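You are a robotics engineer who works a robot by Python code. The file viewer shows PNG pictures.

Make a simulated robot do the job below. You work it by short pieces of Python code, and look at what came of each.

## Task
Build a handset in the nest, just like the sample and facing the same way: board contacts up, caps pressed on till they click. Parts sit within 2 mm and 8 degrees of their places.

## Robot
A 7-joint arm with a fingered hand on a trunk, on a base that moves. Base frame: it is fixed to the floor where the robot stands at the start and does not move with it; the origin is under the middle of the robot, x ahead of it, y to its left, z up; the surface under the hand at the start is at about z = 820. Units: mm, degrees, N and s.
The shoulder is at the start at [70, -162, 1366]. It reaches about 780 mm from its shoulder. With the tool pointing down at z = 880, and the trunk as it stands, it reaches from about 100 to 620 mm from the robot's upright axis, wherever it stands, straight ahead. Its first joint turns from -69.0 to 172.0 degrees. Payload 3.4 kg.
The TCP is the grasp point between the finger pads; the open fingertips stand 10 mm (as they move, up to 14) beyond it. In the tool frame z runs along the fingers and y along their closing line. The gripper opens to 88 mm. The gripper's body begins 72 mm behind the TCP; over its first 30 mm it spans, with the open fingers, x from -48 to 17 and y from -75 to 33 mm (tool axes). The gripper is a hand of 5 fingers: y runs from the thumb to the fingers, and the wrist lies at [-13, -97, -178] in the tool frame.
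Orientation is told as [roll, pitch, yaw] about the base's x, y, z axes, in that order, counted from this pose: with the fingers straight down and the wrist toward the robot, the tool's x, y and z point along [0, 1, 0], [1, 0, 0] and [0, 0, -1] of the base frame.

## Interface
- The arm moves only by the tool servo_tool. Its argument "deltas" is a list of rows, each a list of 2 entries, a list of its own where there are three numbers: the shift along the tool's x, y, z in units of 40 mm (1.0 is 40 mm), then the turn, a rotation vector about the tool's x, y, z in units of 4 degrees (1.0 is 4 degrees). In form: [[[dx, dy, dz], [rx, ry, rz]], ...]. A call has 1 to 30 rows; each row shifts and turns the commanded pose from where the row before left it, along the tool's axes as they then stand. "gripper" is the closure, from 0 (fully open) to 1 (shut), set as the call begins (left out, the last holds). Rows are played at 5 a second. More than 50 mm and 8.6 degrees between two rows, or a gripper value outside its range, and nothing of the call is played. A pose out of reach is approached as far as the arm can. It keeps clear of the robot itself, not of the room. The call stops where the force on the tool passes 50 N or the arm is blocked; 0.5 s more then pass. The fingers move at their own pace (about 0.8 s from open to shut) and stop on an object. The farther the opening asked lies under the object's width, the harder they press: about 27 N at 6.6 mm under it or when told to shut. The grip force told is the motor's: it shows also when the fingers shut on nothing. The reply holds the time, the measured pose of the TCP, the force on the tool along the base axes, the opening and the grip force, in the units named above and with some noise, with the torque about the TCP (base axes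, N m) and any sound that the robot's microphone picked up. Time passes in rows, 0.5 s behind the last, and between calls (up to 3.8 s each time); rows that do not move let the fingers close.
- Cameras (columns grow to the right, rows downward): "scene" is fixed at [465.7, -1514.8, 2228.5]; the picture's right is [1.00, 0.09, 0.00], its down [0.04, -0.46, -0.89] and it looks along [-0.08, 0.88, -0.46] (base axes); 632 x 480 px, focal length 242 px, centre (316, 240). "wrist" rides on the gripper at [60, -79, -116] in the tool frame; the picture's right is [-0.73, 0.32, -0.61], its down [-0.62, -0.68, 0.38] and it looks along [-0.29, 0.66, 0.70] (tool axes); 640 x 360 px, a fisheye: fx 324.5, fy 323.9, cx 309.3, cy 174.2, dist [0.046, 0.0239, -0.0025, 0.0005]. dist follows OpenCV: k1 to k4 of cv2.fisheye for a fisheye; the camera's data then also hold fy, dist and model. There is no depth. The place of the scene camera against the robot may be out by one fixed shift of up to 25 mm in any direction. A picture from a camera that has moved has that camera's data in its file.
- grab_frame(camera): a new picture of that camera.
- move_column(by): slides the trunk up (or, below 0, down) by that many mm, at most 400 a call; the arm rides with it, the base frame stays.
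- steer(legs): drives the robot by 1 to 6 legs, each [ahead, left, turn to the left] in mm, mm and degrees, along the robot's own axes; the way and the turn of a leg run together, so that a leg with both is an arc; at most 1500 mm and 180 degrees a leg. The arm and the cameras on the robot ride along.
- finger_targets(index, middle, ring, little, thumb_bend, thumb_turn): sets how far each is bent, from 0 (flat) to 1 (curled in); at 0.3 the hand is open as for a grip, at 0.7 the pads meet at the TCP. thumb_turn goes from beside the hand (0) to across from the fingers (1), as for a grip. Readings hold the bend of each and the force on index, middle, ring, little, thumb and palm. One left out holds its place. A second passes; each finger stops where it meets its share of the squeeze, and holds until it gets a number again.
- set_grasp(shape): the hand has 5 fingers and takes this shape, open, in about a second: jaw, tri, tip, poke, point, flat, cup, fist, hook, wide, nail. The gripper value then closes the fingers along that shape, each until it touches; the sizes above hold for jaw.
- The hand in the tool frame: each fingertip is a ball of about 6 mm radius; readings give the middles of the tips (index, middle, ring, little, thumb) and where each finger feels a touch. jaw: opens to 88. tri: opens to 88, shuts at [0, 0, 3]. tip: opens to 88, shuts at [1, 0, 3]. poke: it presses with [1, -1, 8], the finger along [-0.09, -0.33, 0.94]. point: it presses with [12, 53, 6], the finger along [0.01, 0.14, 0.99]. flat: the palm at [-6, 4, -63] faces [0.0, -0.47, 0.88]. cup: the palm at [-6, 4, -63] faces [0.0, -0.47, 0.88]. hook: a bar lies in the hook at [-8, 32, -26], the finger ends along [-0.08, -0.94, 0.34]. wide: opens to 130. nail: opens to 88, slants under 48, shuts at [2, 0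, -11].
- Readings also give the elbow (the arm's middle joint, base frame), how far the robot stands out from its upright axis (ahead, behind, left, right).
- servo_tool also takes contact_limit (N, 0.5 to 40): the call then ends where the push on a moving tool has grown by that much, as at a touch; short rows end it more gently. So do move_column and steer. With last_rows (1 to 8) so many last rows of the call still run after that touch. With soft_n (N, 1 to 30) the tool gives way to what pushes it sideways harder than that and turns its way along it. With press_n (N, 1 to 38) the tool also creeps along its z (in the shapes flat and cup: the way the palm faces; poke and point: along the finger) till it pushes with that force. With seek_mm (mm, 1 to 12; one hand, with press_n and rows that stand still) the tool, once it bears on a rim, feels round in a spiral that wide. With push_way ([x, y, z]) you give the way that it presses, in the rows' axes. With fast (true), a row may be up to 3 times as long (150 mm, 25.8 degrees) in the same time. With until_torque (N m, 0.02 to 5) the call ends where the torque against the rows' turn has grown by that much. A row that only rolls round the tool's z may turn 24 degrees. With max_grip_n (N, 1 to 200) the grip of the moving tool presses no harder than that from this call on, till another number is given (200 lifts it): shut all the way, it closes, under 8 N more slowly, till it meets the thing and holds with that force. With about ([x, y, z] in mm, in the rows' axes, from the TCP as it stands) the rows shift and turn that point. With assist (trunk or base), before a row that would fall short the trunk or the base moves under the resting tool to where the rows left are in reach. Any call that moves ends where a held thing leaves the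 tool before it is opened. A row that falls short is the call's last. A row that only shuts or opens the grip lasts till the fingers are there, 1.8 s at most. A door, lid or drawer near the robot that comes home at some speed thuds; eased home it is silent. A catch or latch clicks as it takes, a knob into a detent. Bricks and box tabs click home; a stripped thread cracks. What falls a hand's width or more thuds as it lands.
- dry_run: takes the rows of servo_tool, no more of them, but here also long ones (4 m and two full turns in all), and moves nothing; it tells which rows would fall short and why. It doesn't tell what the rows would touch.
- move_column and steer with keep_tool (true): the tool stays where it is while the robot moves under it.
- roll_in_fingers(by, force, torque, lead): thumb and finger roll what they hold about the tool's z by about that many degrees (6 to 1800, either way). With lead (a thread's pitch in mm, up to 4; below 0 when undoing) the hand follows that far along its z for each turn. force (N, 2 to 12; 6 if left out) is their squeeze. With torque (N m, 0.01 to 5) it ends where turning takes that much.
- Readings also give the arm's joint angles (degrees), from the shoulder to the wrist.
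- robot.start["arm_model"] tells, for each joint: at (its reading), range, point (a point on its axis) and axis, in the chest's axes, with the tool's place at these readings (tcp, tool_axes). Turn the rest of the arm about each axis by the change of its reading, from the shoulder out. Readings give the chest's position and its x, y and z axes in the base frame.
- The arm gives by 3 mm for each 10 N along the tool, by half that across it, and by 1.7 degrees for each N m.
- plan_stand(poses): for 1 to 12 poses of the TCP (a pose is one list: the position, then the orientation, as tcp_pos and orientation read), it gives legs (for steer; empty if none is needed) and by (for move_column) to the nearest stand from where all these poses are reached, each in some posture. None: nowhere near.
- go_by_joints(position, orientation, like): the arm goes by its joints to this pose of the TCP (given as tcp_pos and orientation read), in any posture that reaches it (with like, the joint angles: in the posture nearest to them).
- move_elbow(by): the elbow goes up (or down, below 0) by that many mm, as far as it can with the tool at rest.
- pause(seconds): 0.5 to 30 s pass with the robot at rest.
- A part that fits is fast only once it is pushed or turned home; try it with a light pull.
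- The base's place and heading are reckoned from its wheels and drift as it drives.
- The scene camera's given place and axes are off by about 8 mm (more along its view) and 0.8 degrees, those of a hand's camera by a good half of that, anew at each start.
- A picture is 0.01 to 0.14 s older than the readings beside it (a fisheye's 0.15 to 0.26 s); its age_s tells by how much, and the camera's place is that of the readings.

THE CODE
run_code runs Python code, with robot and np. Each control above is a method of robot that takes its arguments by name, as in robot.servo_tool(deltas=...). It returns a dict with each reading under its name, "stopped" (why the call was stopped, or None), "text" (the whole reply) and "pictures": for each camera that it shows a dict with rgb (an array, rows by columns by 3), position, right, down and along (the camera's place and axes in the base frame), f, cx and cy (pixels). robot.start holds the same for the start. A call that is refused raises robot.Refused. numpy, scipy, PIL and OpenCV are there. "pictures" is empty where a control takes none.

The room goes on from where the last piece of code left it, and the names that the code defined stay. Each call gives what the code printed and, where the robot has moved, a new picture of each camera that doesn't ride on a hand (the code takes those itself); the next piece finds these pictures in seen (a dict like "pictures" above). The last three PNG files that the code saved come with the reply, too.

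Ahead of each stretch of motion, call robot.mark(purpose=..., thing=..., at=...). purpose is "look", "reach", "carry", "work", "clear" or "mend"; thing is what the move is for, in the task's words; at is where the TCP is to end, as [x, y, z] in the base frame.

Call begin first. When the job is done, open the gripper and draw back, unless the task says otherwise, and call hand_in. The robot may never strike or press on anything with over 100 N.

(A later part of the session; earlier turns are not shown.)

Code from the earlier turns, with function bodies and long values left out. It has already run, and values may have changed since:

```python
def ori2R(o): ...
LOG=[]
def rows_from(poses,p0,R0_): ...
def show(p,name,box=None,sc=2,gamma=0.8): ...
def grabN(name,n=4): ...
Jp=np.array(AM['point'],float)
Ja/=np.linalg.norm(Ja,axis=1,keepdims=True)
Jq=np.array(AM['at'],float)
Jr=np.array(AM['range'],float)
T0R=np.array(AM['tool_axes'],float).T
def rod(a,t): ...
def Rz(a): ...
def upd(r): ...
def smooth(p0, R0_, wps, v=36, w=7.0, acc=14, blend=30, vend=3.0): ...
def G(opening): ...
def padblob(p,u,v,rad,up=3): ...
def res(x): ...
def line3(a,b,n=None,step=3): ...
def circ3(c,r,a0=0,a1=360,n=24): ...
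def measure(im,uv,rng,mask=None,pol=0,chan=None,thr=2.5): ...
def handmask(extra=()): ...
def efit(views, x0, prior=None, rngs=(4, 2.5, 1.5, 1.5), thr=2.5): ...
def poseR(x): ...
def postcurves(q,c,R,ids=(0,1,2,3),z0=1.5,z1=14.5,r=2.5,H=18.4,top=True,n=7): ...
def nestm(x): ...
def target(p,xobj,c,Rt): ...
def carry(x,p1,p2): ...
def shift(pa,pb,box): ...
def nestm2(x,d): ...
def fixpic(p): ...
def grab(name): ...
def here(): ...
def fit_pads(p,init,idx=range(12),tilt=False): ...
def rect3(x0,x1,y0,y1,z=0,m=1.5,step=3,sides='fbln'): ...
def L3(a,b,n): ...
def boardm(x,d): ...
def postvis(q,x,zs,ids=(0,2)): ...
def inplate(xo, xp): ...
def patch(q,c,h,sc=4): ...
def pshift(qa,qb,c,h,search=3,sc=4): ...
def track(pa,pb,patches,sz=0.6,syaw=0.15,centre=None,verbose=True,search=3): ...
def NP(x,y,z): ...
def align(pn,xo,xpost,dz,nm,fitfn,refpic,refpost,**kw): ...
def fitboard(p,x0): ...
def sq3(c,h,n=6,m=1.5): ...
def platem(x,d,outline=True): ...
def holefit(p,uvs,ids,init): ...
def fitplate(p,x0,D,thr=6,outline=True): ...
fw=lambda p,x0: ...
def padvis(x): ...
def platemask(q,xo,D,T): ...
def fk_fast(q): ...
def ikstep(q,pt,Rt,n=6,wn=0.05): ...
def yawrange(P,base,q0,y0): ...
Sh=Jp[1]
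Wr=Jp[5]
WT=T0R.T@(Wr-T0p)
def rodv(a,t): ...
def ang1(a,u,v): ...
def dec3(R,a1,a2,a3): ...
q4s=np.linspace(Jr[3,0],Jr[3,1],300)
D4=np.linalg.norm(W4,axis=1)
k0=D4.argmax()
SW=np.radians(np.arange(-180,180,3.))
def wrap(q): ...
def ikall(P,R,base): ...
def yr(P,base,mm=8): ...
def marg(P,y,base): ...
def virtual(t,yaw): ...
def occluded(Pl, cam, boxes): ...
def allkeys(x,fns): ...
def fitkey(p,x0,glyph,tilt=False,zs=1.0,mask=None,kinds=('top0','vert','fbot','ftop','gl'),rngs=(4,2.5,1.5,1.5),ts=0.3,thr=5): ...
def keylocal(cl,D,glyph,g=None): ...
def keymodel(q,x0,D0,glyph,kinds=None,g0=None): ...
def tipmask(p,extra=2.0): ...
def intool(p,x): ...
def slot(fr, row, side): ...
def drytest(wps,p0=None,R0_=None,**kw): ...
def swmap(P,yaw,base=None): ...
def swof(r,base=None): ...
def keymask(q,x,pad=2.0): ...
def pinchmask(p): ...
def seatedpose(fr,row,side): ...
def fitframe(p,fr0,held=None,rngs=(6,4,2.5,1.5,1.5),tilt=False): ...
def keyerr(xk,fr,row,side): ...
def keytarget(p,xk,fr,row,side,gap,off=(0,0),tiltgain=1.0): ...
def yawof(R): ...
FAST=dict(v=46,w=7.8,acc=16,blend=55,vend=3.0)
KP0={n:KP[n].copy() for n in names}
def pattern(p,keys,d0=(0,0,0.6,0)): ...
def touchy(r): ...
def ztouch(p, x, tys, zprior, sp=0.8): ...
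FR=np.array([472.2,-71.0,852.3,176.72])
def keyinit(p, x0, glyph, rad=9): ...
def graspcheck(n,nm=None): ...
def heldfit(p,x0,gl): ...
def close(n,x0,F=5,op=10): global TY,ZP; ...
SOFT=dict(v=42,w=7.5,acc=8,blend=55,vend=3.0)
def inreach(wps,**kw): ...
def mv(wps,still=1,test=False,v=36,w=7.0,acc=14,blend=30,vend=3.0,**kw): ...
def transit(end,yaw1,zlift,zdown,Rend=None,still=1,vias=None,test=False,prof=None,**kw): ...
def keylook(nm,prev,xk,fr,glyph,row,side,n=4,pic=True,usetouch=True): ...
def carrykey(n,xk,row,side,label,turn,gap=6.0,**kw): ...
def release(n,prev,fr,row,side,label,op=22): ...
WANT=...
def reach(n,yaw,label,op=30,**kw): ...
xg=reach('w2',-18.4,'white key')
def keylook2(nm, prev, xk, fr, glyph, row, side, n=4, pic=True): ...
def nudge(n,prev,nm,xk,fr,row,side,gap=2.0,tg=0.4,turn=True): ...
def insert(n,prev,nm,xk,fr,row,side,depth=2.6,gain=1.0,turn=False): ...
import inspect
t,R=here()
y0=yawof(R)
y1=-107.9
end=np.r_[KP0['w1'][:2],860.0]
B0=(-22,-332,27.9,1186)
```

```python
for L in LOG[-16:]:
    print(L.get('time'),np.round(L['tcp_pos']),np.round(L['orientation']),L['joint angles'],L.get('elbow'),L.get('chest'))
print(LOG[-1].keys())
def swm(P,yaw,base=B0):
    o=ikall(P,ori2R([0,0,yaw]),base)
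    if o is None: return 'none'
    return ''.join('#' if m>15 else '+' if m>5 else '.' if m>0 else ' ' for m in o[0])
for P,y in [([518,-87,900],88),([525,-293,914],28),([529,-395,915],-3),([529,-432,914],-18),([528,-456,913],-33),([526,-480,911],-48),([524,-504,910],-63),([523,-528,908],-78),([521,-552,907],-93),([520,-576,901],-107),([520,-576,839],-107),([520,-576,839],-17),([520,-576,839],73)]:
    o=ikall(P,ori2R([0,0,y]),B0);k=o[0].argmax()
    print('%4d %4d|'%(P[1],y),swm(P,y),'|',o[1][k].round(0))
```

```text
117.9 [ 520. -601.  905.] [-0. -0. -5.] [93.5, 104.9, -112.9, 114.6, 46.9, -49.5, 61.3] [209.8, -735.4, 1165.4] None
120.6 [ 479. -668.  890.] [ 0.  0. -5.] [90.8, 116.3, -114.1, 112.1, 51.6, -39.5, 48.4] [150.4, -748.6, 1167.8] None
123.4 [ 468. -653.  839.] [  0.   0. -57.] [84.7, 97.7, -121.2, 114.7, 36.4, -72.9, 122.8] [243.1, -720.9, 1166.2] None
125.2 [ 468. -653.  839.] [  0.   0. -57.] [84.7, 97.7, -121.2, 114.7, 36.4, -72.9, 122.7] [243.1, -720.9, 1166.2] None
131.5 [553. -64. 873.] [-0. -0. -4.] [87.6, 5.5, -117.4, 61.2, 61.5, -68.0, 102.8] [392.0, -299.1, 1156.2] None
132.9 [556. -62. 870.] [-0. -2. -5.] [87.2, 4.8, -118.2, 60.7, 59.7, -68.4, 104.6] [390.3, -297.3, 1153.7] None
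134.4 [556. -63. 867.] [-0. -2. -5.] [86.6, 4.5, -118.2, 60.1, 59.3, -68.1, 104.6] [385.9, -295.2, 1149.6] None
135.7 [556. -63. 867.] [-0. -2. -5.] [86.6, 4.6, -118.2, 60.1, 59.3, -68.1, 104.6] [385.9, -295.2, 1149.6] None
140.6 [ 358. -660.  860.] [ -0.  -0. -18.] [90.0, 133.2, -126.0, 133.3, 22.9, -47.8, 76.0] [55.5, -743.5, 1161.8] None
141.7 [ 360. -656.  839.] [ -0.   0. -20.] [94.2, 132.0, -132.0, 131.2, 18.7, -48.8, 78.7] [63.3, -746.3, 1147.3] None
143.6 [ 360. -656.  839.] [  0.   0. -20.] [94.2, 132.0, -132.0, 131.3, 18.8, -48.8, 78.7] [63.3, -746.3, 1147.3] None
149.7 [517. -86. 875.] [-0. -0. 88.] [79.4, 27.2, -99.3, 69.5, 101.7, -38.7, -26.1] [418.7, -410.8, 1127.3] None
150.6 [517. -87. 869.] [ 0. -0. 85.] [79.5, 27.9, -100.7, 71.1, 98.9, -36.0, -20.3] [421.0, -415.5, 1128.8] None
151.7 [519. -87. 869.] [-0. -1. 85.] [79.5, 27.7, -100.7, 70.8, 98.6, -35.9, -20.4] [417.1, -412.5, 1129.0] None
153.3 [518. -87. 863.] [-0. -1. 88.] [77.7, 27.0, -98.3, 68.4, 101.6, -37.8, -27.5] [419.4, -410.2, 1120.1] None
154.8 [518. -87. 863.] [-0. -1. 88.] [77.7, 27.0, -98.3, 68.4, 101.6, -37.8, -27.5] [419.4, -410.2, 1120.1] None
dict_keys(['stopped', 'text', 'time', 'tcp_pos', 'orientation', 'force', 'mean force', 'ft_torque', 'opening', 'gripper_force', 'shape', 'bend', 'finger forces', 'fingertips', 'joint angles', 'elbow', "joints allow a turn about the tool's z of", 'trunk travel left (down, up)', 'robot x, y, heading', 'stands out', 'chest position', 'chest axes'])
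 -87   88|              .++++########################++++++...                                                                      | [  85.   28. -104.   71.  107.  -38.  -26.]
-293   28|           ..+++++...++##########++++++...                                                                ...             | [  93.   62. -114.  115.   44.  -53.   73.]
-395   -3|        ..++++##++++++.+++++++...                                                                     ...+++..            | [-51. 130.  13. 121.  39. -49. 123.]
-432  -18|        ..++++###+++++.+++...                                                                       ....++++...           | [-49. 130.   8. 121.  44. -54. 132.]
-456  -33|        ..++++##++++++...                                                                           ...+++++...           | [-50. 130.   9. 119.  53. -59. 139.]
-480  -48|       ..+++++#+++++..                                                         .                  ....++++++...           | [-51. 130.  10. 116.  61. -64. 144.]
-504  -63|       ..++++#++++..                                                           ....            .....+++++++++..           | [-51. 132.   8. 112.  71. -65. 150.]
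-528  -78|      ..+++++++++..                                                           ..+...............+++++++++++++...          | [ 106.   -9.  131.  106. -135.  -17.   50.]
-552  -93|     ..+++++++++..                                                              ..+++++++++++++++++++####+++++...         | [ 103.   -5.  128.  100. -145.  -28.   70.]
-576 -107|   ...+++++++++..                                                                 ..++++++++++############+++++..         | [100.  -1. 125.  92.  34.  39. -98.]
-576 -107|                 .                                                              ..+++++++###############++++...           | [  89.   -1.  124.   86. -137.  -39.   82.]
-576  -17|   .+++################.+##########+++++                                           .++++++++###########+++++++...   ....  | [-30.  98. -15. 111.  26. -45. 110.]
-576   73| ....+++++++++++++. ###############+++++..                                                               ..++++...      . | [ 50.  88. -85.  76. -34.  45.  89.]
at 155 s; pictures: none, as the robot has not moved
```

```python
print(LOG[-1]['trunk travel left (down, up)'],LOG[-1]['chest position'],LOG[-1]['robot x, y, heading'])
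def ikmain(P,R,base):
    B=Rz(base[2]); pt=B.T@(np.array(P,float)-[base[0],base[1],base[3]]); Rt=B.T@R
    W=pt+Rt@WT-Sh; d=np.linalg.norm(W)
    if d>D4[k0]-2 or d<D4[-1]: return None
    q4=np.interp(-d,-D4[k0:],q4s[k0:]);R4=rod(Ja[3],np.radians(q4-Jq[3]));w=R4@(Wr-Jp[3])+Jp[3]-Sh
    e=Jp[3]-Sh
    def fr_(a,b):
        a=a/np.linalg.norm(a);b=b-a*(a@b);b/=np.linalg.norm(b);return np.array([a,b,np.cross(a,b)]).T
    Rs=rodv(W/d,SW)@(fr_(W,np.array([0,0,-1.]))@fr_(w,e).T)
    Rw=np.transpose(Rs@R4,(0,2,1))@Rt@T0R.T
    best=np.full(len(SW),-999.);bq=np.zeros((len(SW),7))
    for a in dec3(Rs,Ja[0],Ja[1],Ja[2]):
        for b in dec3(Rw,Ja[4],Ja[5],Ja[6]):
            q=wrap(np.c_[a+Jq[:3],np.full(len(SW),q4),b+Jq[4:]])
            m=np.minimum(q-Jr[:,0],Jr[:,1]-q).min(1)
            m=np.where((q[:,0]>20)&(q[:,2]<-20)&(q[:,5]<0),m,-999)
            k=m>best;best[k]=m[k];bq[k]=q[k]
    el=(Rs@e+Sh)@B.T+[base[0],base[1],base[3]]
    best=np.where(el[:,2]>1000,best,-999)
    return best,bq,el
def mm_(P,y,base):
    o=ikmain(P,ori2R([0,0,y]),base); return -99 if o is None else max(-99,o[0].max())
for cz in (1186,1150,1120,1090,1060):
    b=(-22,-332,27.9,cz)
    print(cz,[round(mm_(P,y,b)) for P,y in [([520,-576,839],-107),([520,-576,905],-107),(slot(FR,48,1)+[0,0,12],-3.3),(slot(FR,48,1)+[0,0,60],-3.3),([529,-432,914],-18),([526,-480,911],-48)]])
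for b in [(-22,-332,27.9,1186),(-22,-332,10,1186),(-22,-332,45,1186),(-22,-332,60,1186),(-22,-200,27.9,1186),(-22,-200,10,1186),(-22,-200,0,1186),(-22,-200,-15,1186),(-22,-100,0,1186),(-22,-100,-20,1186),(-60,-200,0,1186)]:
    print(b,[round(mm_(P,y,b)) for P,y in [([520,-576,839],-107),([520,-576,905],-107),(slot(FR,48,1)+[0,0,12],-3.3),(slot(FR,48,1)+[0,0,60],-3.3),([529,-432,914],-18),([526,-480,911],-48)]])
```

```text
[-672.0, 268.0] [-19.7, -332.3, 1185.4] [-22.1, -331.9, 27.9]
1186 [1, -7, 18, 17, 8, -1]
1150 [-3, -11, 17, 16, 5, -3]
1120 [-7, -13, 16, 15, 4, -5]
1090 [-10, -16, 16, 16, 1, -7]
1060 [-13, -19, 15, 15, 0, -10]
(-22, -332, 27.9, 1186) [1, -7, 18, 17, 8, -1]
(-22, -332, 10, 1186) [3, 0, 4, 6, 15, 7]
(-22, -332, 45, 1186) [-3, -10, 15, 12, 15, 2]
(-22, -332, 60, 1186) [15, 16, 11, 8, 16, 21]
(-22, -200, 27.9, 1186) [4, -8, 15, 14, 25, 6]
(-22, -200, 10, 1186) [6, 1, 20, 19, 20, 10]
(-22, -200, 0, 1186) [6, 2, 16, 16, 23, 13]
(-22, -200, -15, 1186) [5, 2, -1, 0, 27, 17]
(-22, -100, 0, 1186) [11, 6, 22, 22, 31, 19]
(-22, -100, -20, 1186) [-99, -99, 12, 12, 34, 23]
(-60, -200, 0, 1186) [6, 2, 15, 16, 26, 16]
at 155 s; pictures: none, as the robot has not moved
```

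```python
import itertools,time
def w180(a): return (a+180)%360-180
PAIRS={16:('b1','b2'),-16:('o1','o2'),-48:('p1','p2'),-80:('y1','y2')}
def opts(row):
    a,b=PAIRS[row];out=[]
    for (kl,kr) in ((a,b),(b,a)):
        for first in (1,-1):
            for fy in (-3.3,86.7):
                job=[]
                for side in (first,-first):
                    n=kl if side==1 else kr
                    py=fy if side==first else -3.3
                    pick=w180(py-(-3.3+WANT[(row,side)])+KP0[n][3])
                    job.append((n,side,round(pick,1),py))
                out.append(job)
    return out
from functools import lru_cache
def evalstand(base,verbose=False):
    cache={}
    def m(P,y):
        k=(tuple(np.round(P)),round(y))
        if k not in cache: cache[k]=min(mm_(P,y,base),mm_(np.array(P)+[0,0,60],y,base))
        return cache[k]
    res={48:(min(m(np.r_[KP0['w1'][:2],839],-107.1),m(slot(FR,48,1)+[0,0,12],-3.3)),None)}
    for row in PAIRS:
        best=[]
        for job in opts(row):
            mg=min(min(m(np.r_[KP0[n][:2],839],pk),m(slot(FR,row,s)+[0,0,12],py)) for n,s,pk,py in job)
            best.append((round(mg),job))
        best.sort(key=lambda z:-z[0]);res[row]=best[0]
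        if verbose:
            for b_ in best[:4]: print(row,b_)
    return res
t0=time.time()
for base in [(-22,-332,27.9,z) for z in (1186,1240,1300,1350)]+[(-22,-332,h,z) for h in (45,55,65) for z in (1186,1240,1300)]:
    r=evalstand(base);print(base,{k:round(v[0]) for k,v in r.items()})
print(time.time()-t0)
```

```text
(-22, -332, 27.9, 1186) {48: -6, 16: 15, -16: 10, -48: 13, -80: 11}
(-22, -332, 27.9, 1240) {48: -1, 16: 10, -16: -1, -48: 7, -80: 8}
(-22, -332, 27.9, 1300) {48: 7, 16: 10, -16: 4, -48: 8, -80: 7}
(-22, -332, 27.9, 1350) {48: -99, 16: 18, -16: 10, -48: 13, -80: 4}
(-22, -332, 45, 1186) {48: -9, 16: 10, -16: 8, -48: 7, -80: 8}
(-22, -332, 45, 1240) {48: -6, 16: 11, -16: 10, -48: 8, -80: 5}
(-22, -332, 45, 1300) {48: 6, 16: 13, -16: 2, -48: 7, -80: -1}
(-22, -332, 55, 1186) {48: 8, 16: 6, -16: 4, -48: 4, -80: 4}
(-22, -332, 55, 1240) {48: 11, 16: 8, -16: 5, -48: 5, -80: 4}
(-22, -332, 55, 1300) {48: 13, 16: 8, -16: -1, -48: 4, -80: 4}
(-22, -332, 65, 1186) {48: 6, 16: 2, -16: 0, -48: 1, -80: -1}
(-22, -332, 65, 1240) {48: 8, 16: 5, -16: 2, -48: 2, -80: -1}
(-22, -332, 65, 1300) {48: 13, 16: 5, -16: -6, -48: 0, -80: -2}
7.587600469589233
at 155 s; pictures: none, as the robot has not moved
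```

```python
t0=time.time();RES=[]
for y in (-400,-330,-260,-190,-120):
    for h in (-10,0,10,20,30,40,50,60):
        for z in (1150,1200,1250,1300):
            for dx in (0,-60):
                base=(round(-22+0.055*(y+332))+dx,y,h,z)
                m48=min(mm_(np.r_[KP0['w1'][:2],839],-107.1,base),mm_(np.r_[KP0['w1'][:2],900],-107.1,base),mm_(slot(FR,48,1)+[0,0,12],-3.3,base),mm_(slot(FR,48,1)+[0,0,72],-3.3,base))
                if m48<6: continue
                r=evalstand(base);RES.append((min(v[0] for v in r.values()),base,{k:round(v[0]) for k,v in r.items()}))
RES.sort(key=lambda z:-z[0])
for r in RES[:20]: print(r)
print(time.time()-t0,len(RES))
```

```text
(np.float64(6.557189948291267), (-14, -190, 0, 1250), {48: 7, 16: 18, -16: 16, -48: 11, -80: 10})
(np.float64(6.510366482773733), (-22, -330, 20, 1300), {48: 7, 16: 17, -16: 15, -48: 7, -80: 8})
(4, (-26, -400, 60, 1250), {48: 7, 16: 11, -16: 4, -48: 6, -80: 6})
(4, (-82, -330, 50, 1300), {48: 12, 16: 12, -16: 4, -48: 12, -80: 9})
(4, (-18, -260, 40, 1300), {48: 11, 16: 11, -16: 6, -48: 6, -80: 4})
(3, (-82, -330, 60, 1200), {48: 10, 16: 10, -16: 6, -48: 5, -80: 3})
(3, (-82, -330, 60, 1250), {48: 15, 16: 12, -16: 3, -48: 6, -80: 5})
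(2, (-26, -400, 60, 1300), {48: 7, 16: 6, -16: 2, -48: 2, -80: 4})
(2, (-22, -330, 60, 1250), {48: 11, 16: 7, -16: 5, -48: 3, -80: 2})
(2, (-18, -260, 20, 1300), {48: 9, 16: 6, -16: 2, -48: 4, -80: 9})
(2, (-78, -260, 30, 1250), {48: 6, 16: 2, -16: 14, -48: 8, -80: 9})
(2, (-18, -260, 30, 1300), {48: 10, 16: 13, -16: 4, -48: 9, -80: 2})
(1, (-86, -400, 60, 1300), {48: 11, 16: 10, -16: 1, -48: 7, -80: 5})
(1, (-82, -330, 40, 1300), {48: 9, 16: 14, -16: 4, -48: 14, -80: 1})
(1, (-82, -330, 60, 1150), {48: 8, 16: 6, -16: 5, -48: 3, -80: 1})
(1, (-22, -330, 60, 1200), {48: 8, 16: 5, -16: 3, -48: 4, -80: 1})
(1, (-18, -260, 50, 1150), {48: 6, 16: 4, -16: 2, -48: 3, -80: 1})
(1, (-18, -260, 50, 1200), {48: 9, 16: 5, -16: 4, -48: 3, -80: 1})
(1, (-18, -260, 50, 1250), {48: 11, 16: 6, -16: 3, -48: 3, -80: 1})
(1, (-18, -260, 50, 1300), {48: 13, 16: 9, -16: 2, -48: 4, -80: 1})
30.965755939483643 70
at 155 s; pictures: none, as the robot has not moved
```

```python
def drytest(wl):
    t,R=here();poses=[];p0=t;y0=yawof(R)
    for P,y in wl:
        n=max(1,int(np.ceil(abs(y-y0)/45)))
        for i in range(1,n+1): poses.append((p0+(np.array(P,float)-p0)*i/n,ori2R([0,0,y0+(y-y0)*i/n])))
        p0=np.array(P,float);y0=y
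    d=robot.dry_run(deltas=rows_from(poses,t,R))
    return d['text'].split('fingertips')[0].strip().replace('\n',' ')[:150],len(poses)
t,R=here();S1=slot(FR,48,1)
for D in (50,80,110,130,150):
    for (vx,vy,f) in ((530,-420,0.3),(560,-420,0.3),(560,-500,0.4),(530,-560,0.5),(600,-420,0.5)):
        ym=88+(-107.1-88)*f
        wl=[([vx,vy,915-D],ym),([520,-576,900-D],-107.1),([520,-576,839-D],-107.1),([520,-576,895-D],-107.1),([vx,vy,915-D],-107.1+104*(1-f)),([S1[0],S1[1],920-D],-3.3),([S1[0],S1[1],863-D],-3.3)]
        print(D,vx,vy,f,drytest(wl))
```

```text
50 530 -420 0.3 ('would fall short: row 6 (row 6: joint 3, 6 at its end (1 is at the shoulder); short by 10.0 mm and 9.0 degrees; another posture of the arm reaches the', 12)
50 560 -420 0.3 ('would fall short: row 6 (row 6: joint 3, 6 at its end (1 is at the shoulder); short by 7.0 mm and 6.0 degrees; another posture of the arm reaches the ', 12)
50 560 -500 0.4 ('would fall short: row 5 (row 5: joint 3, 6 at its end (1 is at the shoulder); short by 6.0 mm and 8.0 degrees; another posture of the arm reaches the ', 11)
50 530 -560 0.5 ('would fall short: row 6 (row 6: joint 3, 6 at its end (1 is at the shoulder); short by 2.0 mm and 8.0 degrees; another posture of the arm reaches the ', 13)
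50 600 -420 0.5 ('would fall short: row 6 (row 6: joint 3, 6 at its end (1 is at the shoulder); short by 10.0 mm and 5.0 degrees; another posture of the arm reaches the', 13)
80 530 -420 0.3 ('every row is in reach', 12)
80 560 -420 0.3 ('every row is in reach', 12)
80 560 -500 0.4 ('every row is in reach', 11)
80 530 -560 0.5 ('every row is in reach', 13)
80 600 -420 0.5 ('every row is in reach', 13)
110 530 -420 0.3 ('every row is in reach', 12)
110 560 -420 0.3 ('every row is in reach', 12)
110 560 -500 0.4 ('every row is in reach', 11)
110 530 -560 0.5 ('every row is in reach', 13)
110 600 -420 0.5 ('every row is in reach', 13)
130 530 -420 0.3 ('every row is in reach', 12)
130 560 -420 0.3 ('every row is in reach', 12)
130 560 -500 0.4 ('every row is in reach', 11)
130 530 -560 0.5 ('every row is in reach', 13)
130 600 -420 0.5 ('every row is in reach', 13)
150 530 -420 0.3 ('every row is in reach', 12)
150 560 -420 0.3 ('every row is in reach', 12)
150 560 -500 0.4 ('every row is in reach', 11)
150 530 -560 0.5 ('every row is in reach', 13)
150 600 -420 0.5 ('every row is in reach', 13)
at 155 s; pictures: scene
```

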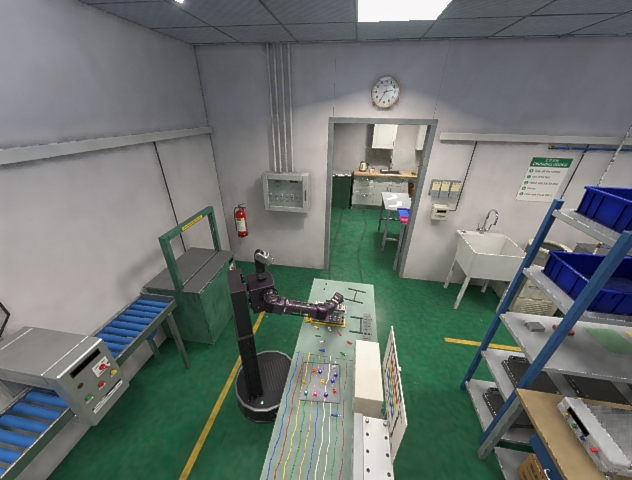

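```python
def seqtest(job,row,D,start):
    wl=[start];y0=start[1];out=[]
    for n,s,pk,py in job:
        K=KP0[n];S=slot(FR,row,s)
        wl+=[([560,-420,915-D],(y0+pk)/2),([K[0],K[1],905-D],pk),([K[0],K[1],839-D],pk),([K[0],K[1],900-D],pk),([560,-420,915-D],(pk+py)/2),([S[0],S[1],920-D],py),([S[0],S[1],863-D],py),([S[0],S[1],912-D],py)]
        y0=py
    return drytest(wl)
for D in (0,100,130):
    for row in PAIRS:
        S=slot(FR,row+32,1)
        for job in opts(row):
            if max(abs(j[2]) for j in job)>115: continue
            r=seqtest(job,row,D,([S[0],S[1],912-D],-3.3))
            if 'every' in r[0]: print(D,row,job,'OK')
            elif D>0 and row==-80: print(D,row,job,r[0][:90])
```

```text
0 16 [('b1', 1, np.float64(-27.8), 86.7), ('b2', -1, np.float64(20.1), -3.3)] OK
0 -48 [('p2', 1, np.float64(-43.9), -3.3), ('p1', -1, np.float64(49.3), -3.3)] OK
0 -48 [('p2', 1, np.float64(46.1), 86.7), ('p1', -1, np.float64(49.3), -3.3)] OK
0 -48 [('p1', -1, np.float64(49.3), -3.3), ('p2', 1, np.float64(-43.9), -3.3)] OK
0 -80 [('y2', 1, np.float64(109.7), -3.3), ('y1', -1, np.float64(-5.1), -3.3)] OK
0 -80 [('y1', -1, np.float64(-5.1), -3.3), ('y2', 1, np.float64(109.7), -3.3)] OK
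0 -80 [('y1', -1, np.float64(84.9), 86.7), ('y2', 1, np.float64(109.7), -3.3)] OK
100 16 [('b2', 1, np.float64(-69.9), 86.7), ('b1', -1, np.float64(62.2), -3.3)] OK
100 -80 [('y1', 1, np.float64(-95.1), 86.7), ('y2', -1, np.float64(-70.3), -3.3)] OK
100 -80 [('y2', 1, np.float64(109.7), -3.3), ('y1', -1, np.float64(-5.1), -3.3)] would fall short: row 8 (row 8: joint 3, 5 at its end (1 is at the shoulder); short by 21.
100 -80 [('y1', -1, np.float64(-5.1), -3.3), ('y2', 1, np.float64(109.7), -3.3)] would fall short: row 16 (row 16: joint 3, 5 at its end (1 is at the shoulder); short by 2
100 -80 [('y1', -1, np.float64(84.9), 86.7), ('y2', 1, np.float64(109.7), -3.3)] would fall short: row 6, 7, 14 (row 6: joint 3, 5 at its end (1 is at the shoulder); short
130 16 [('b2', 1, np.float64(-69.9), 86.7), ('b1', -1, np.float64(62.2), -3.3)] OK
130 -16 [('o2', 1, np.float64(-64.2), 86.7), ('o1', -1, np.float64(18.5), -3.3)] OK
130 -80 [('y1', 1, np.float64(-95.1), 86.7), ('y2', -1, np.float64(-70.3), -3.3)] OK
130 -80 [('y2', 1, np.float64(109.7), -3.3), ('y1', -1, np.float64(-5.1), -3.3)] OK
130 -80 [('y1', -1, np.float64(-5.1), -3.3), ('y2', 1, np.float64(109.7), -3.3)] OK
130 -80 [('y1', -1, np.float64(84.9), 86.7), ('y2', 1, np.float64(109.7), -3.3)] would fall short: row 5, 14, 15, 18, 19, 20, 21 (row 5: joint 3 at its end (1 is at the sh
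at 155 s; pictures: scene
```

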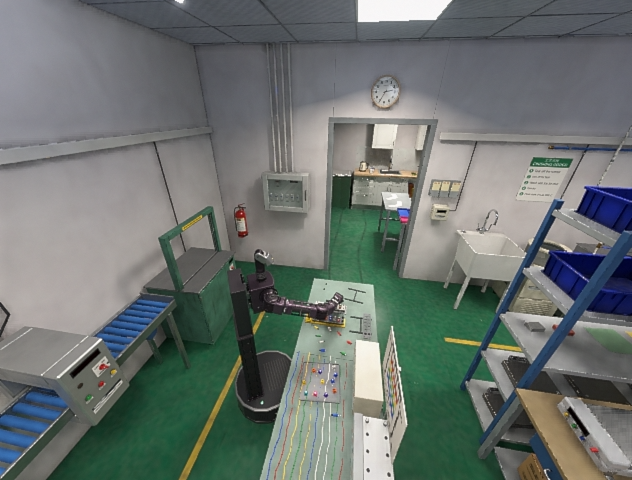

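```python
robot.mark(purpose='clear',thing='white key',at=[517.5,-86.6,993.0])
r=upd(robot.move_column(by=130))
print(r['chest position'],r['joint angles'])
p=grabN('w2_up',3)
show(p,'a.png') if 'show' in globals() else None
def reach2(n,yaw,label,op=30,zl=None,**kw):
    k=KP0[n];end=np.r_[k[:2],860.0]
    robot.mark(purpose='reach',thing=label,at=[float(k[0]),float(k[1]),839.0])
    r=transit(end,yaw,zl or 912,905,**kw)
    x=graspcheck(n,n+'_a')
    t,R=here();y=yaw+((x[3]-yaw+45)%90-45)
    end=np.r_[x[:2]+(Rz(y)@[0.6,-0.3,0])[:2],x[2]-3.3]
    r=mv([(end+[0,0,12],y),(end,y)],v=9,w=4,acc=6,blend=4,vend=2,still=1,gripper=G(op))
    print(r.get('touch'))
    return graspcheck(n)
t,R=here()
w=transit(np.r_[KP0['w1'][:2],860.0],-107.1,t[2]+0.1,905,test=True)
print(len(smooth(t,R,w,**FAST)),len(smooth(t,R,w[1:],**FAST)))
```

```text
t 157.0 stop None tcp [518.8, -86.6, 993.4] ori [-0.2, -0.7, 88.3] F [-0.9, -0.1, -0.3] T [0.03, -0.05, 0.02] open 22.9 gf 0.1
[-18.8, -332.1, 1313.3] [78.4, 26.8, -99.6, 68.3, 102.8, -37.2, -27.8]
via 500 -420 0.5 rows 30
30 30
at 157 s; pictures: scene, a.png
```

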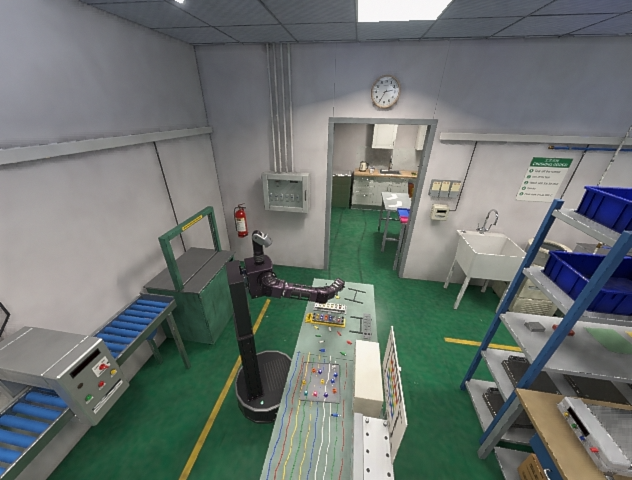

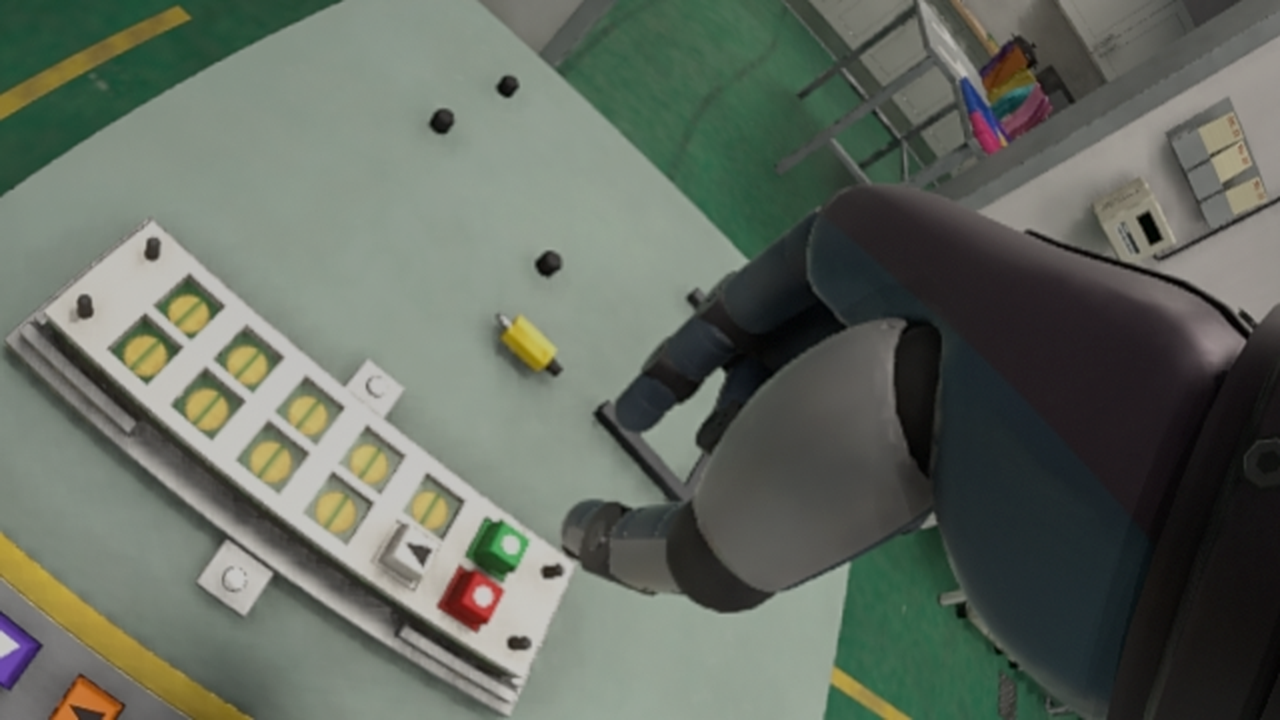

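```python
t,R=here()
xg=reach2('w1',-107.1,'white key (up arrow)',zl=t[2]+0.1,vias=[(540,-420,0.55),(540,-420,0.4),(500,-420,0.5)])
print(xg)
```

```text
via 540 -420 0.55 rows 30
t 163.1 stop None tcp [520.8, -575.2, 863.7] ori [0.1, 0.1, -107.0] F [0.3, 0.5, 0.2] T [0.01, 0.01, -0.02] open 22.9 gf 0.0
   q [68.6, 56.0, -119.0, 69.0, 76.6, -75.7, 159.1]
w1_a pattern [-0.63 -1.32  0.07  0.11] ['w1', 'b1', 'b2', 'o1', 'y1'] mad 0.29 | key [ 519.02 -577.25  842.07 -106.32] mad 0.30 n 62 top [-1.12  2.47 21.63] foot [-1.14  2.46 40.63] yaw 0.8
t 164.5 stop None tcp [518.7, -578.9, 835.8] ori [0.1, 0.0, -106.4] F [-0.5, -0.6, 0.6] T [0.05, 0.03, -0.02] open 30.7 gf 0.1
   q [64.2, 53.3, -118.4, 63.7, 77.0, -72.2, 157.6]
[None, None, None, None, [-5.4, -25.2, 6.8]]
w1_g pattern [-0.77 -0.78 -0.98  0.19] ['w1', 'b1', 'b2', 'o1', 'y1'] mad 0.36 | key [ 518.84 -576.75  841.02 -106.76] mad 0.31 n 59 top [-0.46 -2.1  -5.22] foot [-0.48 -2.1  13.78] yaw -0.3
[ 518.84494649 -576.75399967  841.02190076 -106.76025848    0.00067252    0.00017206]
at 165 s; pictures: scene, a.png
```

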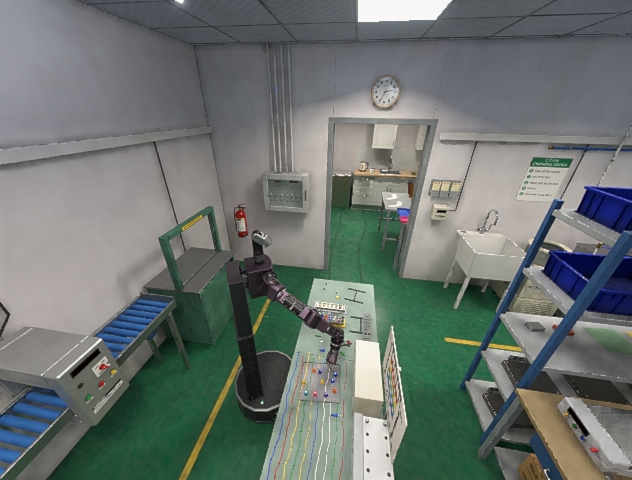

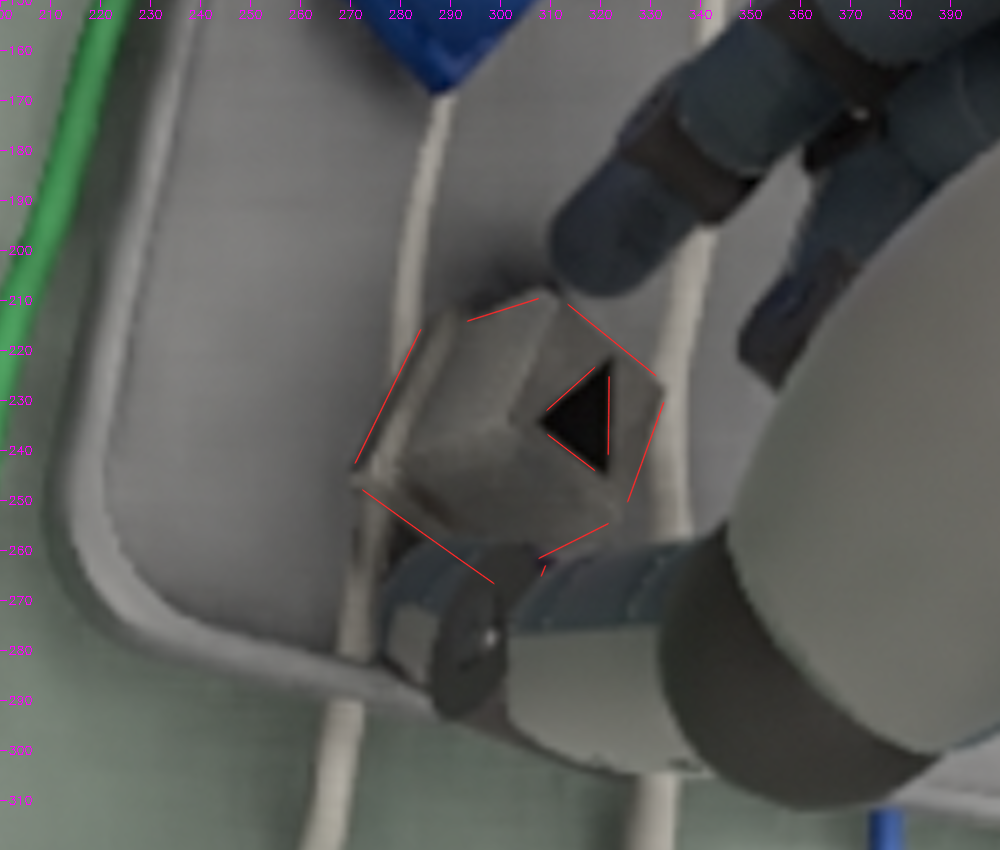

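```python
t,R=here()
d=R@np.array([-0.9,-1.7,-2.0])
r=mv([(t+d,R)],v=3,acc=3,vend=2,still=1,gripper=G(24))
print(r.get('touch'))
xg=graspcheck('w1')
```

```text
t 165.6 stop None tcp [517.8, -576.0, 838.6] ori [0.2, 0.0, -106.4] F [0.1, -0.4, 0.1] T [0.01, 0.0, 0.01] open 24.2 gf 0.0
   q [64.6, 53.6, -118.3, 64.6, 76.7, -72.6, 158.2]
None
w1_g pattern [-1.59 -0.6  -0.23  0.44] ['w1', 'b1', 'b2', 'o1', 'y1'] mad 0.37 | key [ 518.   -576.61  841.77 -107.39] mad 0.29 n 58 top [ 0.37  0.53 -3.17] foot [ 0.34  0.55 15.83] yaw -1.0
at 166 s; pictures: scene, a.png
```

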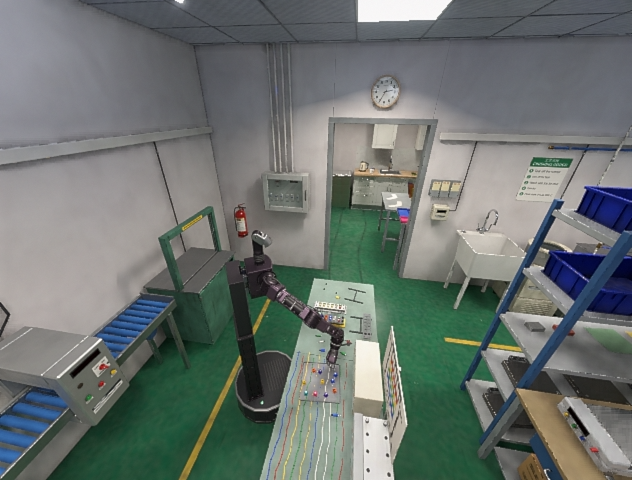

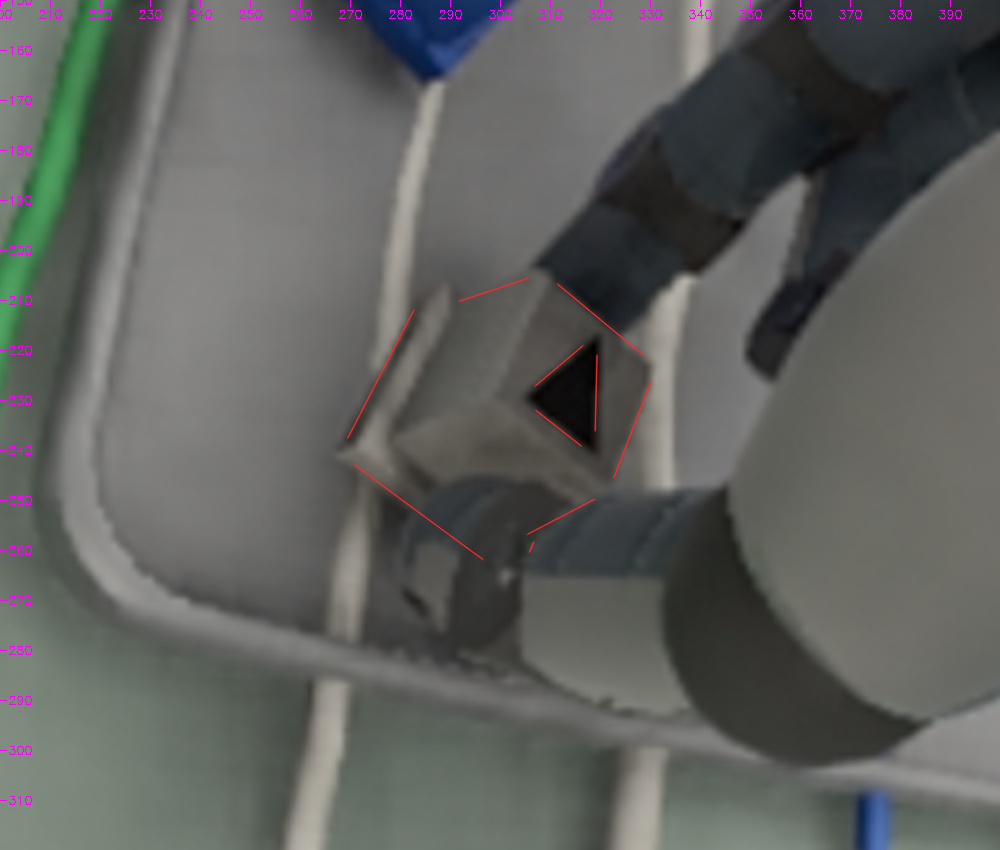

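```python
xk=close('w1',xg)
```

```text
t 167.3 stop None tcp [517.7, -575.9, 838.6] ori [0.1, 0.0, -106.4] F [-0.2, 0.4, 0.3] T [-0.02, 0.0, 0.01] open 15.2 gf 5.2
[1.7, 11.1, 3.4] [-0.3, -13.4, 2.4] [[0.2, 7.8, 2.9], None, None, None, [0.1, -7.5, 2.2]] [3.7, 0.0, 0.0, 0.1, 3.7, 0.1]
  z by touch -3.86 prior -3.47 -> -3.71
mad 0.16 n 57 top [ 0.54  0.65 -3.71] foot [ 0.95  0.01 15.28] yaw 0.4
at 167 s; pictures: scene, b.png
```

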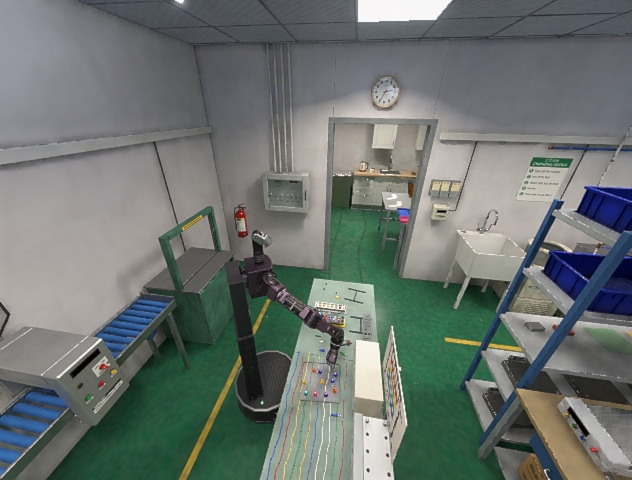

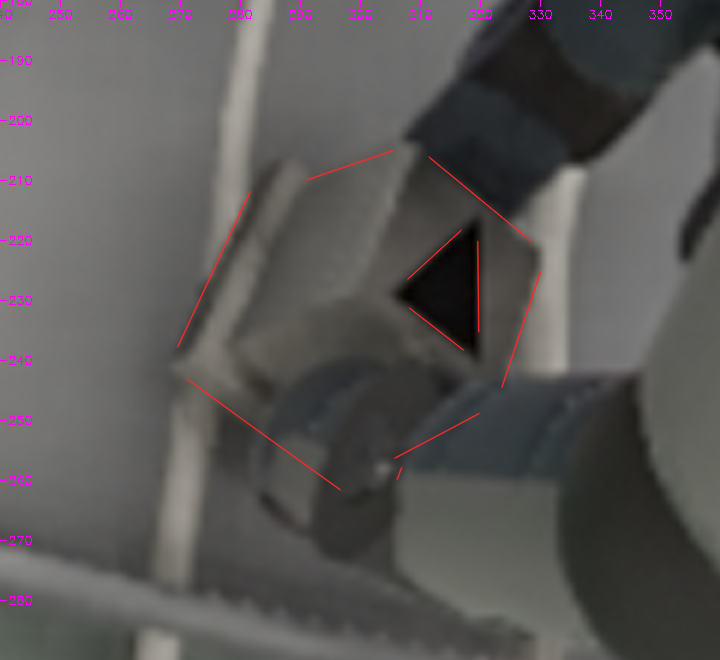

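```python
xk,fr,e=carrykey('w1',xk,48,1,'white key (up arrow)',-3.3,gap=8.0,vias=[(540,-420,0.5),(560,-420,0.35),(560,-420,0.65)])
```

```text
via 540 -420 0.5 rows 24
t 173.0 stop None tcp [519.9, -62.7, 874.4] ori [-0.1, 0.1, -3.8] F [-0.1, 0.2, -0.2] T [0.0, 0.0, -0.04] open 11.9 gf 5.5
   q [69.4, -1.5, -117.7, 45.2, 49.8, -59.7, 106.3]
  z by touch -3.25 prior -3.71 -> -3.58
w1_1 key mad 0.10 n 51 top [ 1.04  0.86 -3.58] foot [ 0.95  0.21 15.41] yaw 0.3 | frame [471.75 -70.6  851.77 176.62] mad 0.11 n 98 
   ERR [-0.21 -0.82  7.22] yaw -0.1 tilt [2.1 0.2] [[0.5, 8.4, 2.7], None, None, None, [-0.2, -7.0, 2.0]] [4.2, 0.1, 0.0, 0.0, 4.2, 0.0]
at 173 s; pictures: scene, a.png
```

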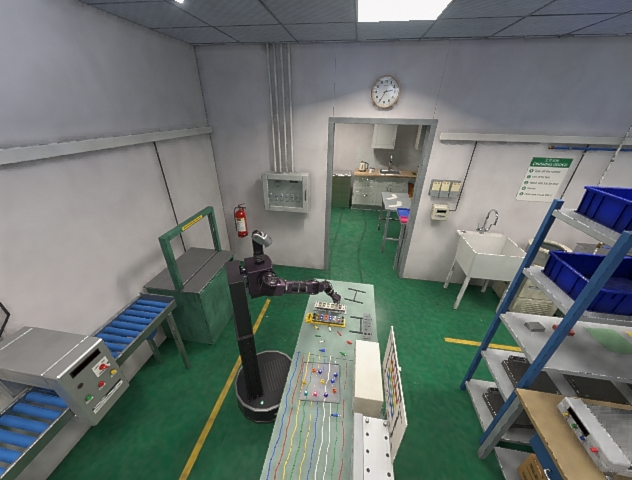

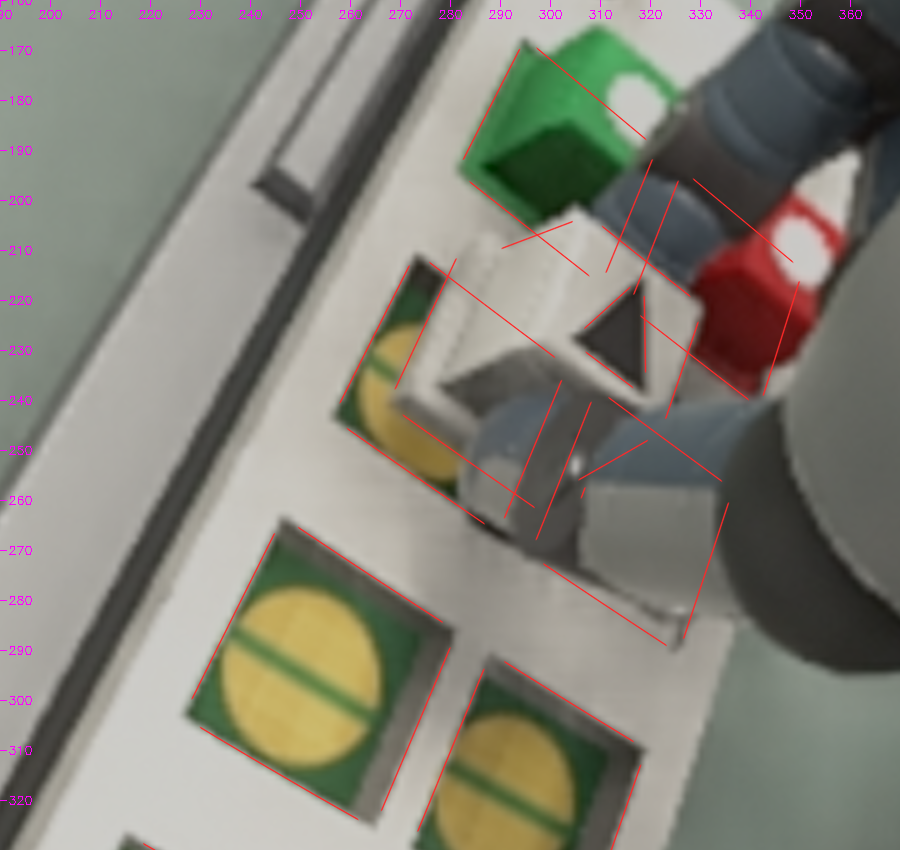

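```python
xk,fr,e=nudge('w1','w1_1','w1_2',xk,fr,48,1,turn=False)
```

```text
t 174.2 stop None tcp [520.4, -62.5, 869.0] ori [-0.1, 0.1, -3.8] F [0.4, 0.6, 1.4] T [-0.02, 0.0, -0.02] open 11.2 gf 4.9
   q [67.5, -1.7, -114.2, 43.3, 47.0, -60.1, 104.5]
w1_2 top moved [-0.07 -0.01] yaw 1.0 mad 0.14 | frame [472.1  -71.73 850.87 176.63] mad 0.12 n 81 
   ERR [-0.22  0.49  2.72] yaw 0.0 tilt [2.1 0.2] [[-0.2, 8.7, 3.1], None, None, None, [0.2, -6.5, 2.4]] [4.5, 0.0, 0.0, 0.0, 4.5, 0.0]
at 174 s; pictures: scene, a.png
```

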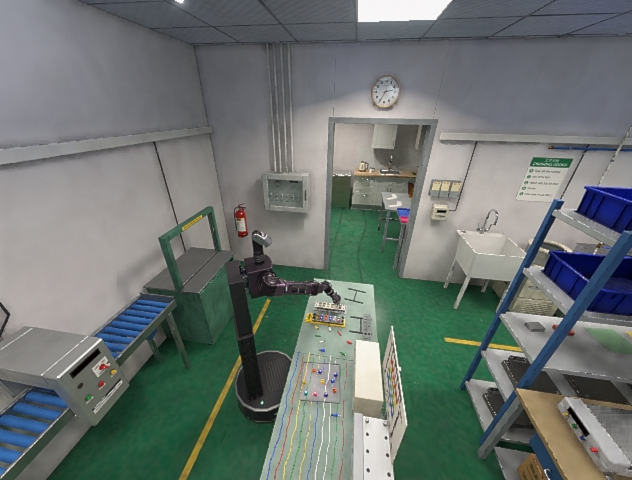

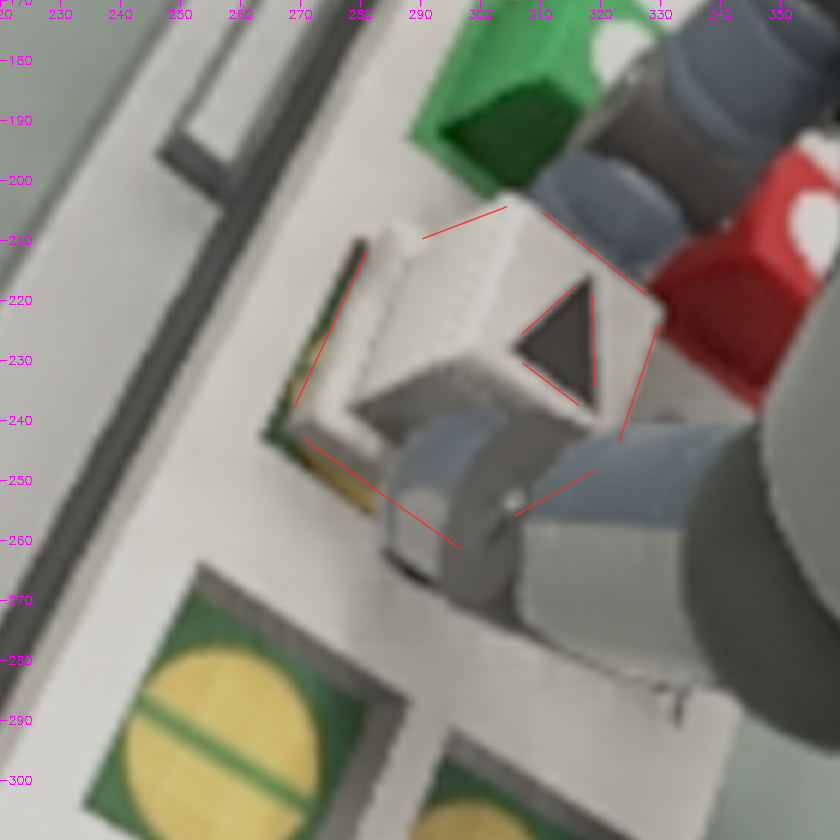

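```python
xk,fr,e=insert('w1','w1_2','w1_3',xk,fr,48,1,gain=0.7)
```

```text
t 175.8 stop None tcp [520.5, -61.6, 863.6] ori [-0.1, 0.1, -3.8] F [-0.3, 0.4, 0.2] T [0.01, -0.05, -0.01] open 10.4 gf 4.0
   q [65.3, -1.9, -110.0, 41.3, 43.5, -60.3, 102.6]
w1_3 top moved [0.55 0.41] yaw -1.4 mad 0.15 | frame [472.15 -70.05 850.91 176.6 ] mad 0.09 n 72 
   ERR [ 0.41  0.15 -2.72] yaw -0.1 tilt [2.  0.4] [[0.5, 8.3, 3.3], None, None, None, [1.1, -7.8, 2.1]] [3.0, 0.1, 0.1, 0.0, 2.7, 0.1]
at 176 s; pictures: scene, a.png
```

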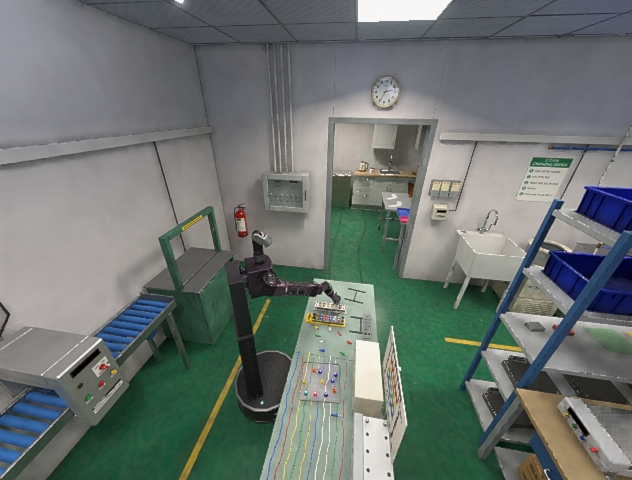

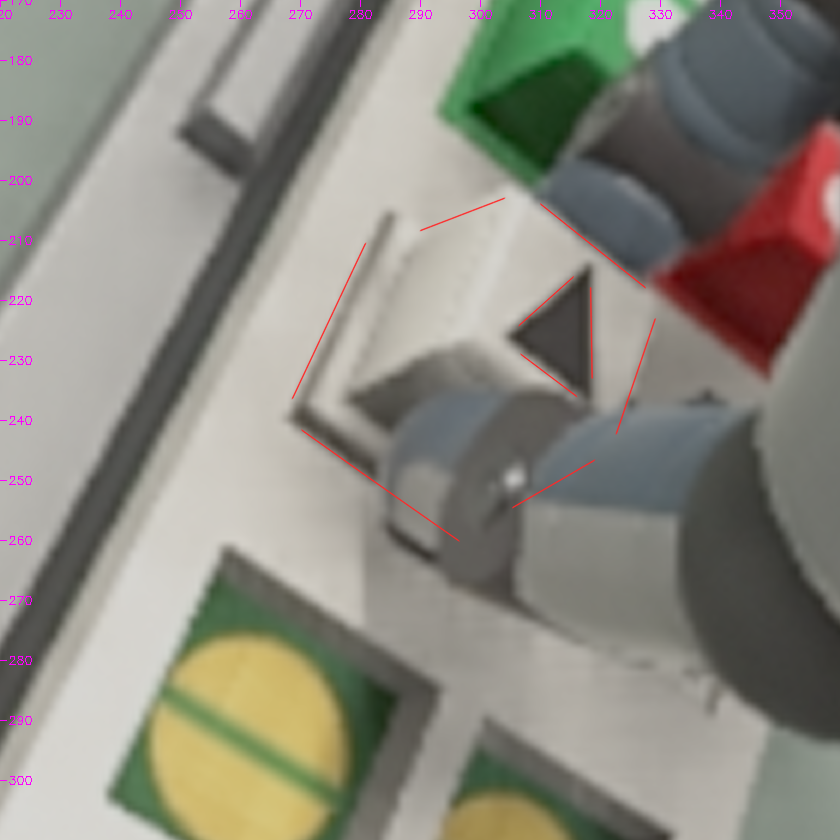

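```python
fr=release('w1','w1_3',fr,48,1,'white key (up arrow)')
S=slot(FR,48,1)
for row in (16,):
    for job in opts(row):
        if max(abs(j[2]) for j in job)>115: continue
        r=seqtest(job,row,0,([S[0],S[1],912],-3.3))
        print(row,job,r[0][:100])
```

```text
t 177.3 stop None tcp [520.4, -61.4, 863.6] ori [-0.1, 0.1, -3.8] F [0.4, 0.2, 0.5] T [0.02, -0.03, 0.0] open 23.4 gf 0.0
seated? [-0.54  0.13 -0.  ] yaw 1.2 mad 0.30 n 46 [-0.9, 16.5, 2.8] [-0.5, -16.8, 2.4] None
16 [('b1', 1, np.float64(-27.8), 86.7), ('b2', -1, np.float64(20.1), -3.3)] every row is in reach
16 [('b2', 1, np.float64(-69.9), 86.7), ('b1', -1, np.float64(62.2), -3.3)] every row is in reach
at 177 s; pictures: scene, b.png
```

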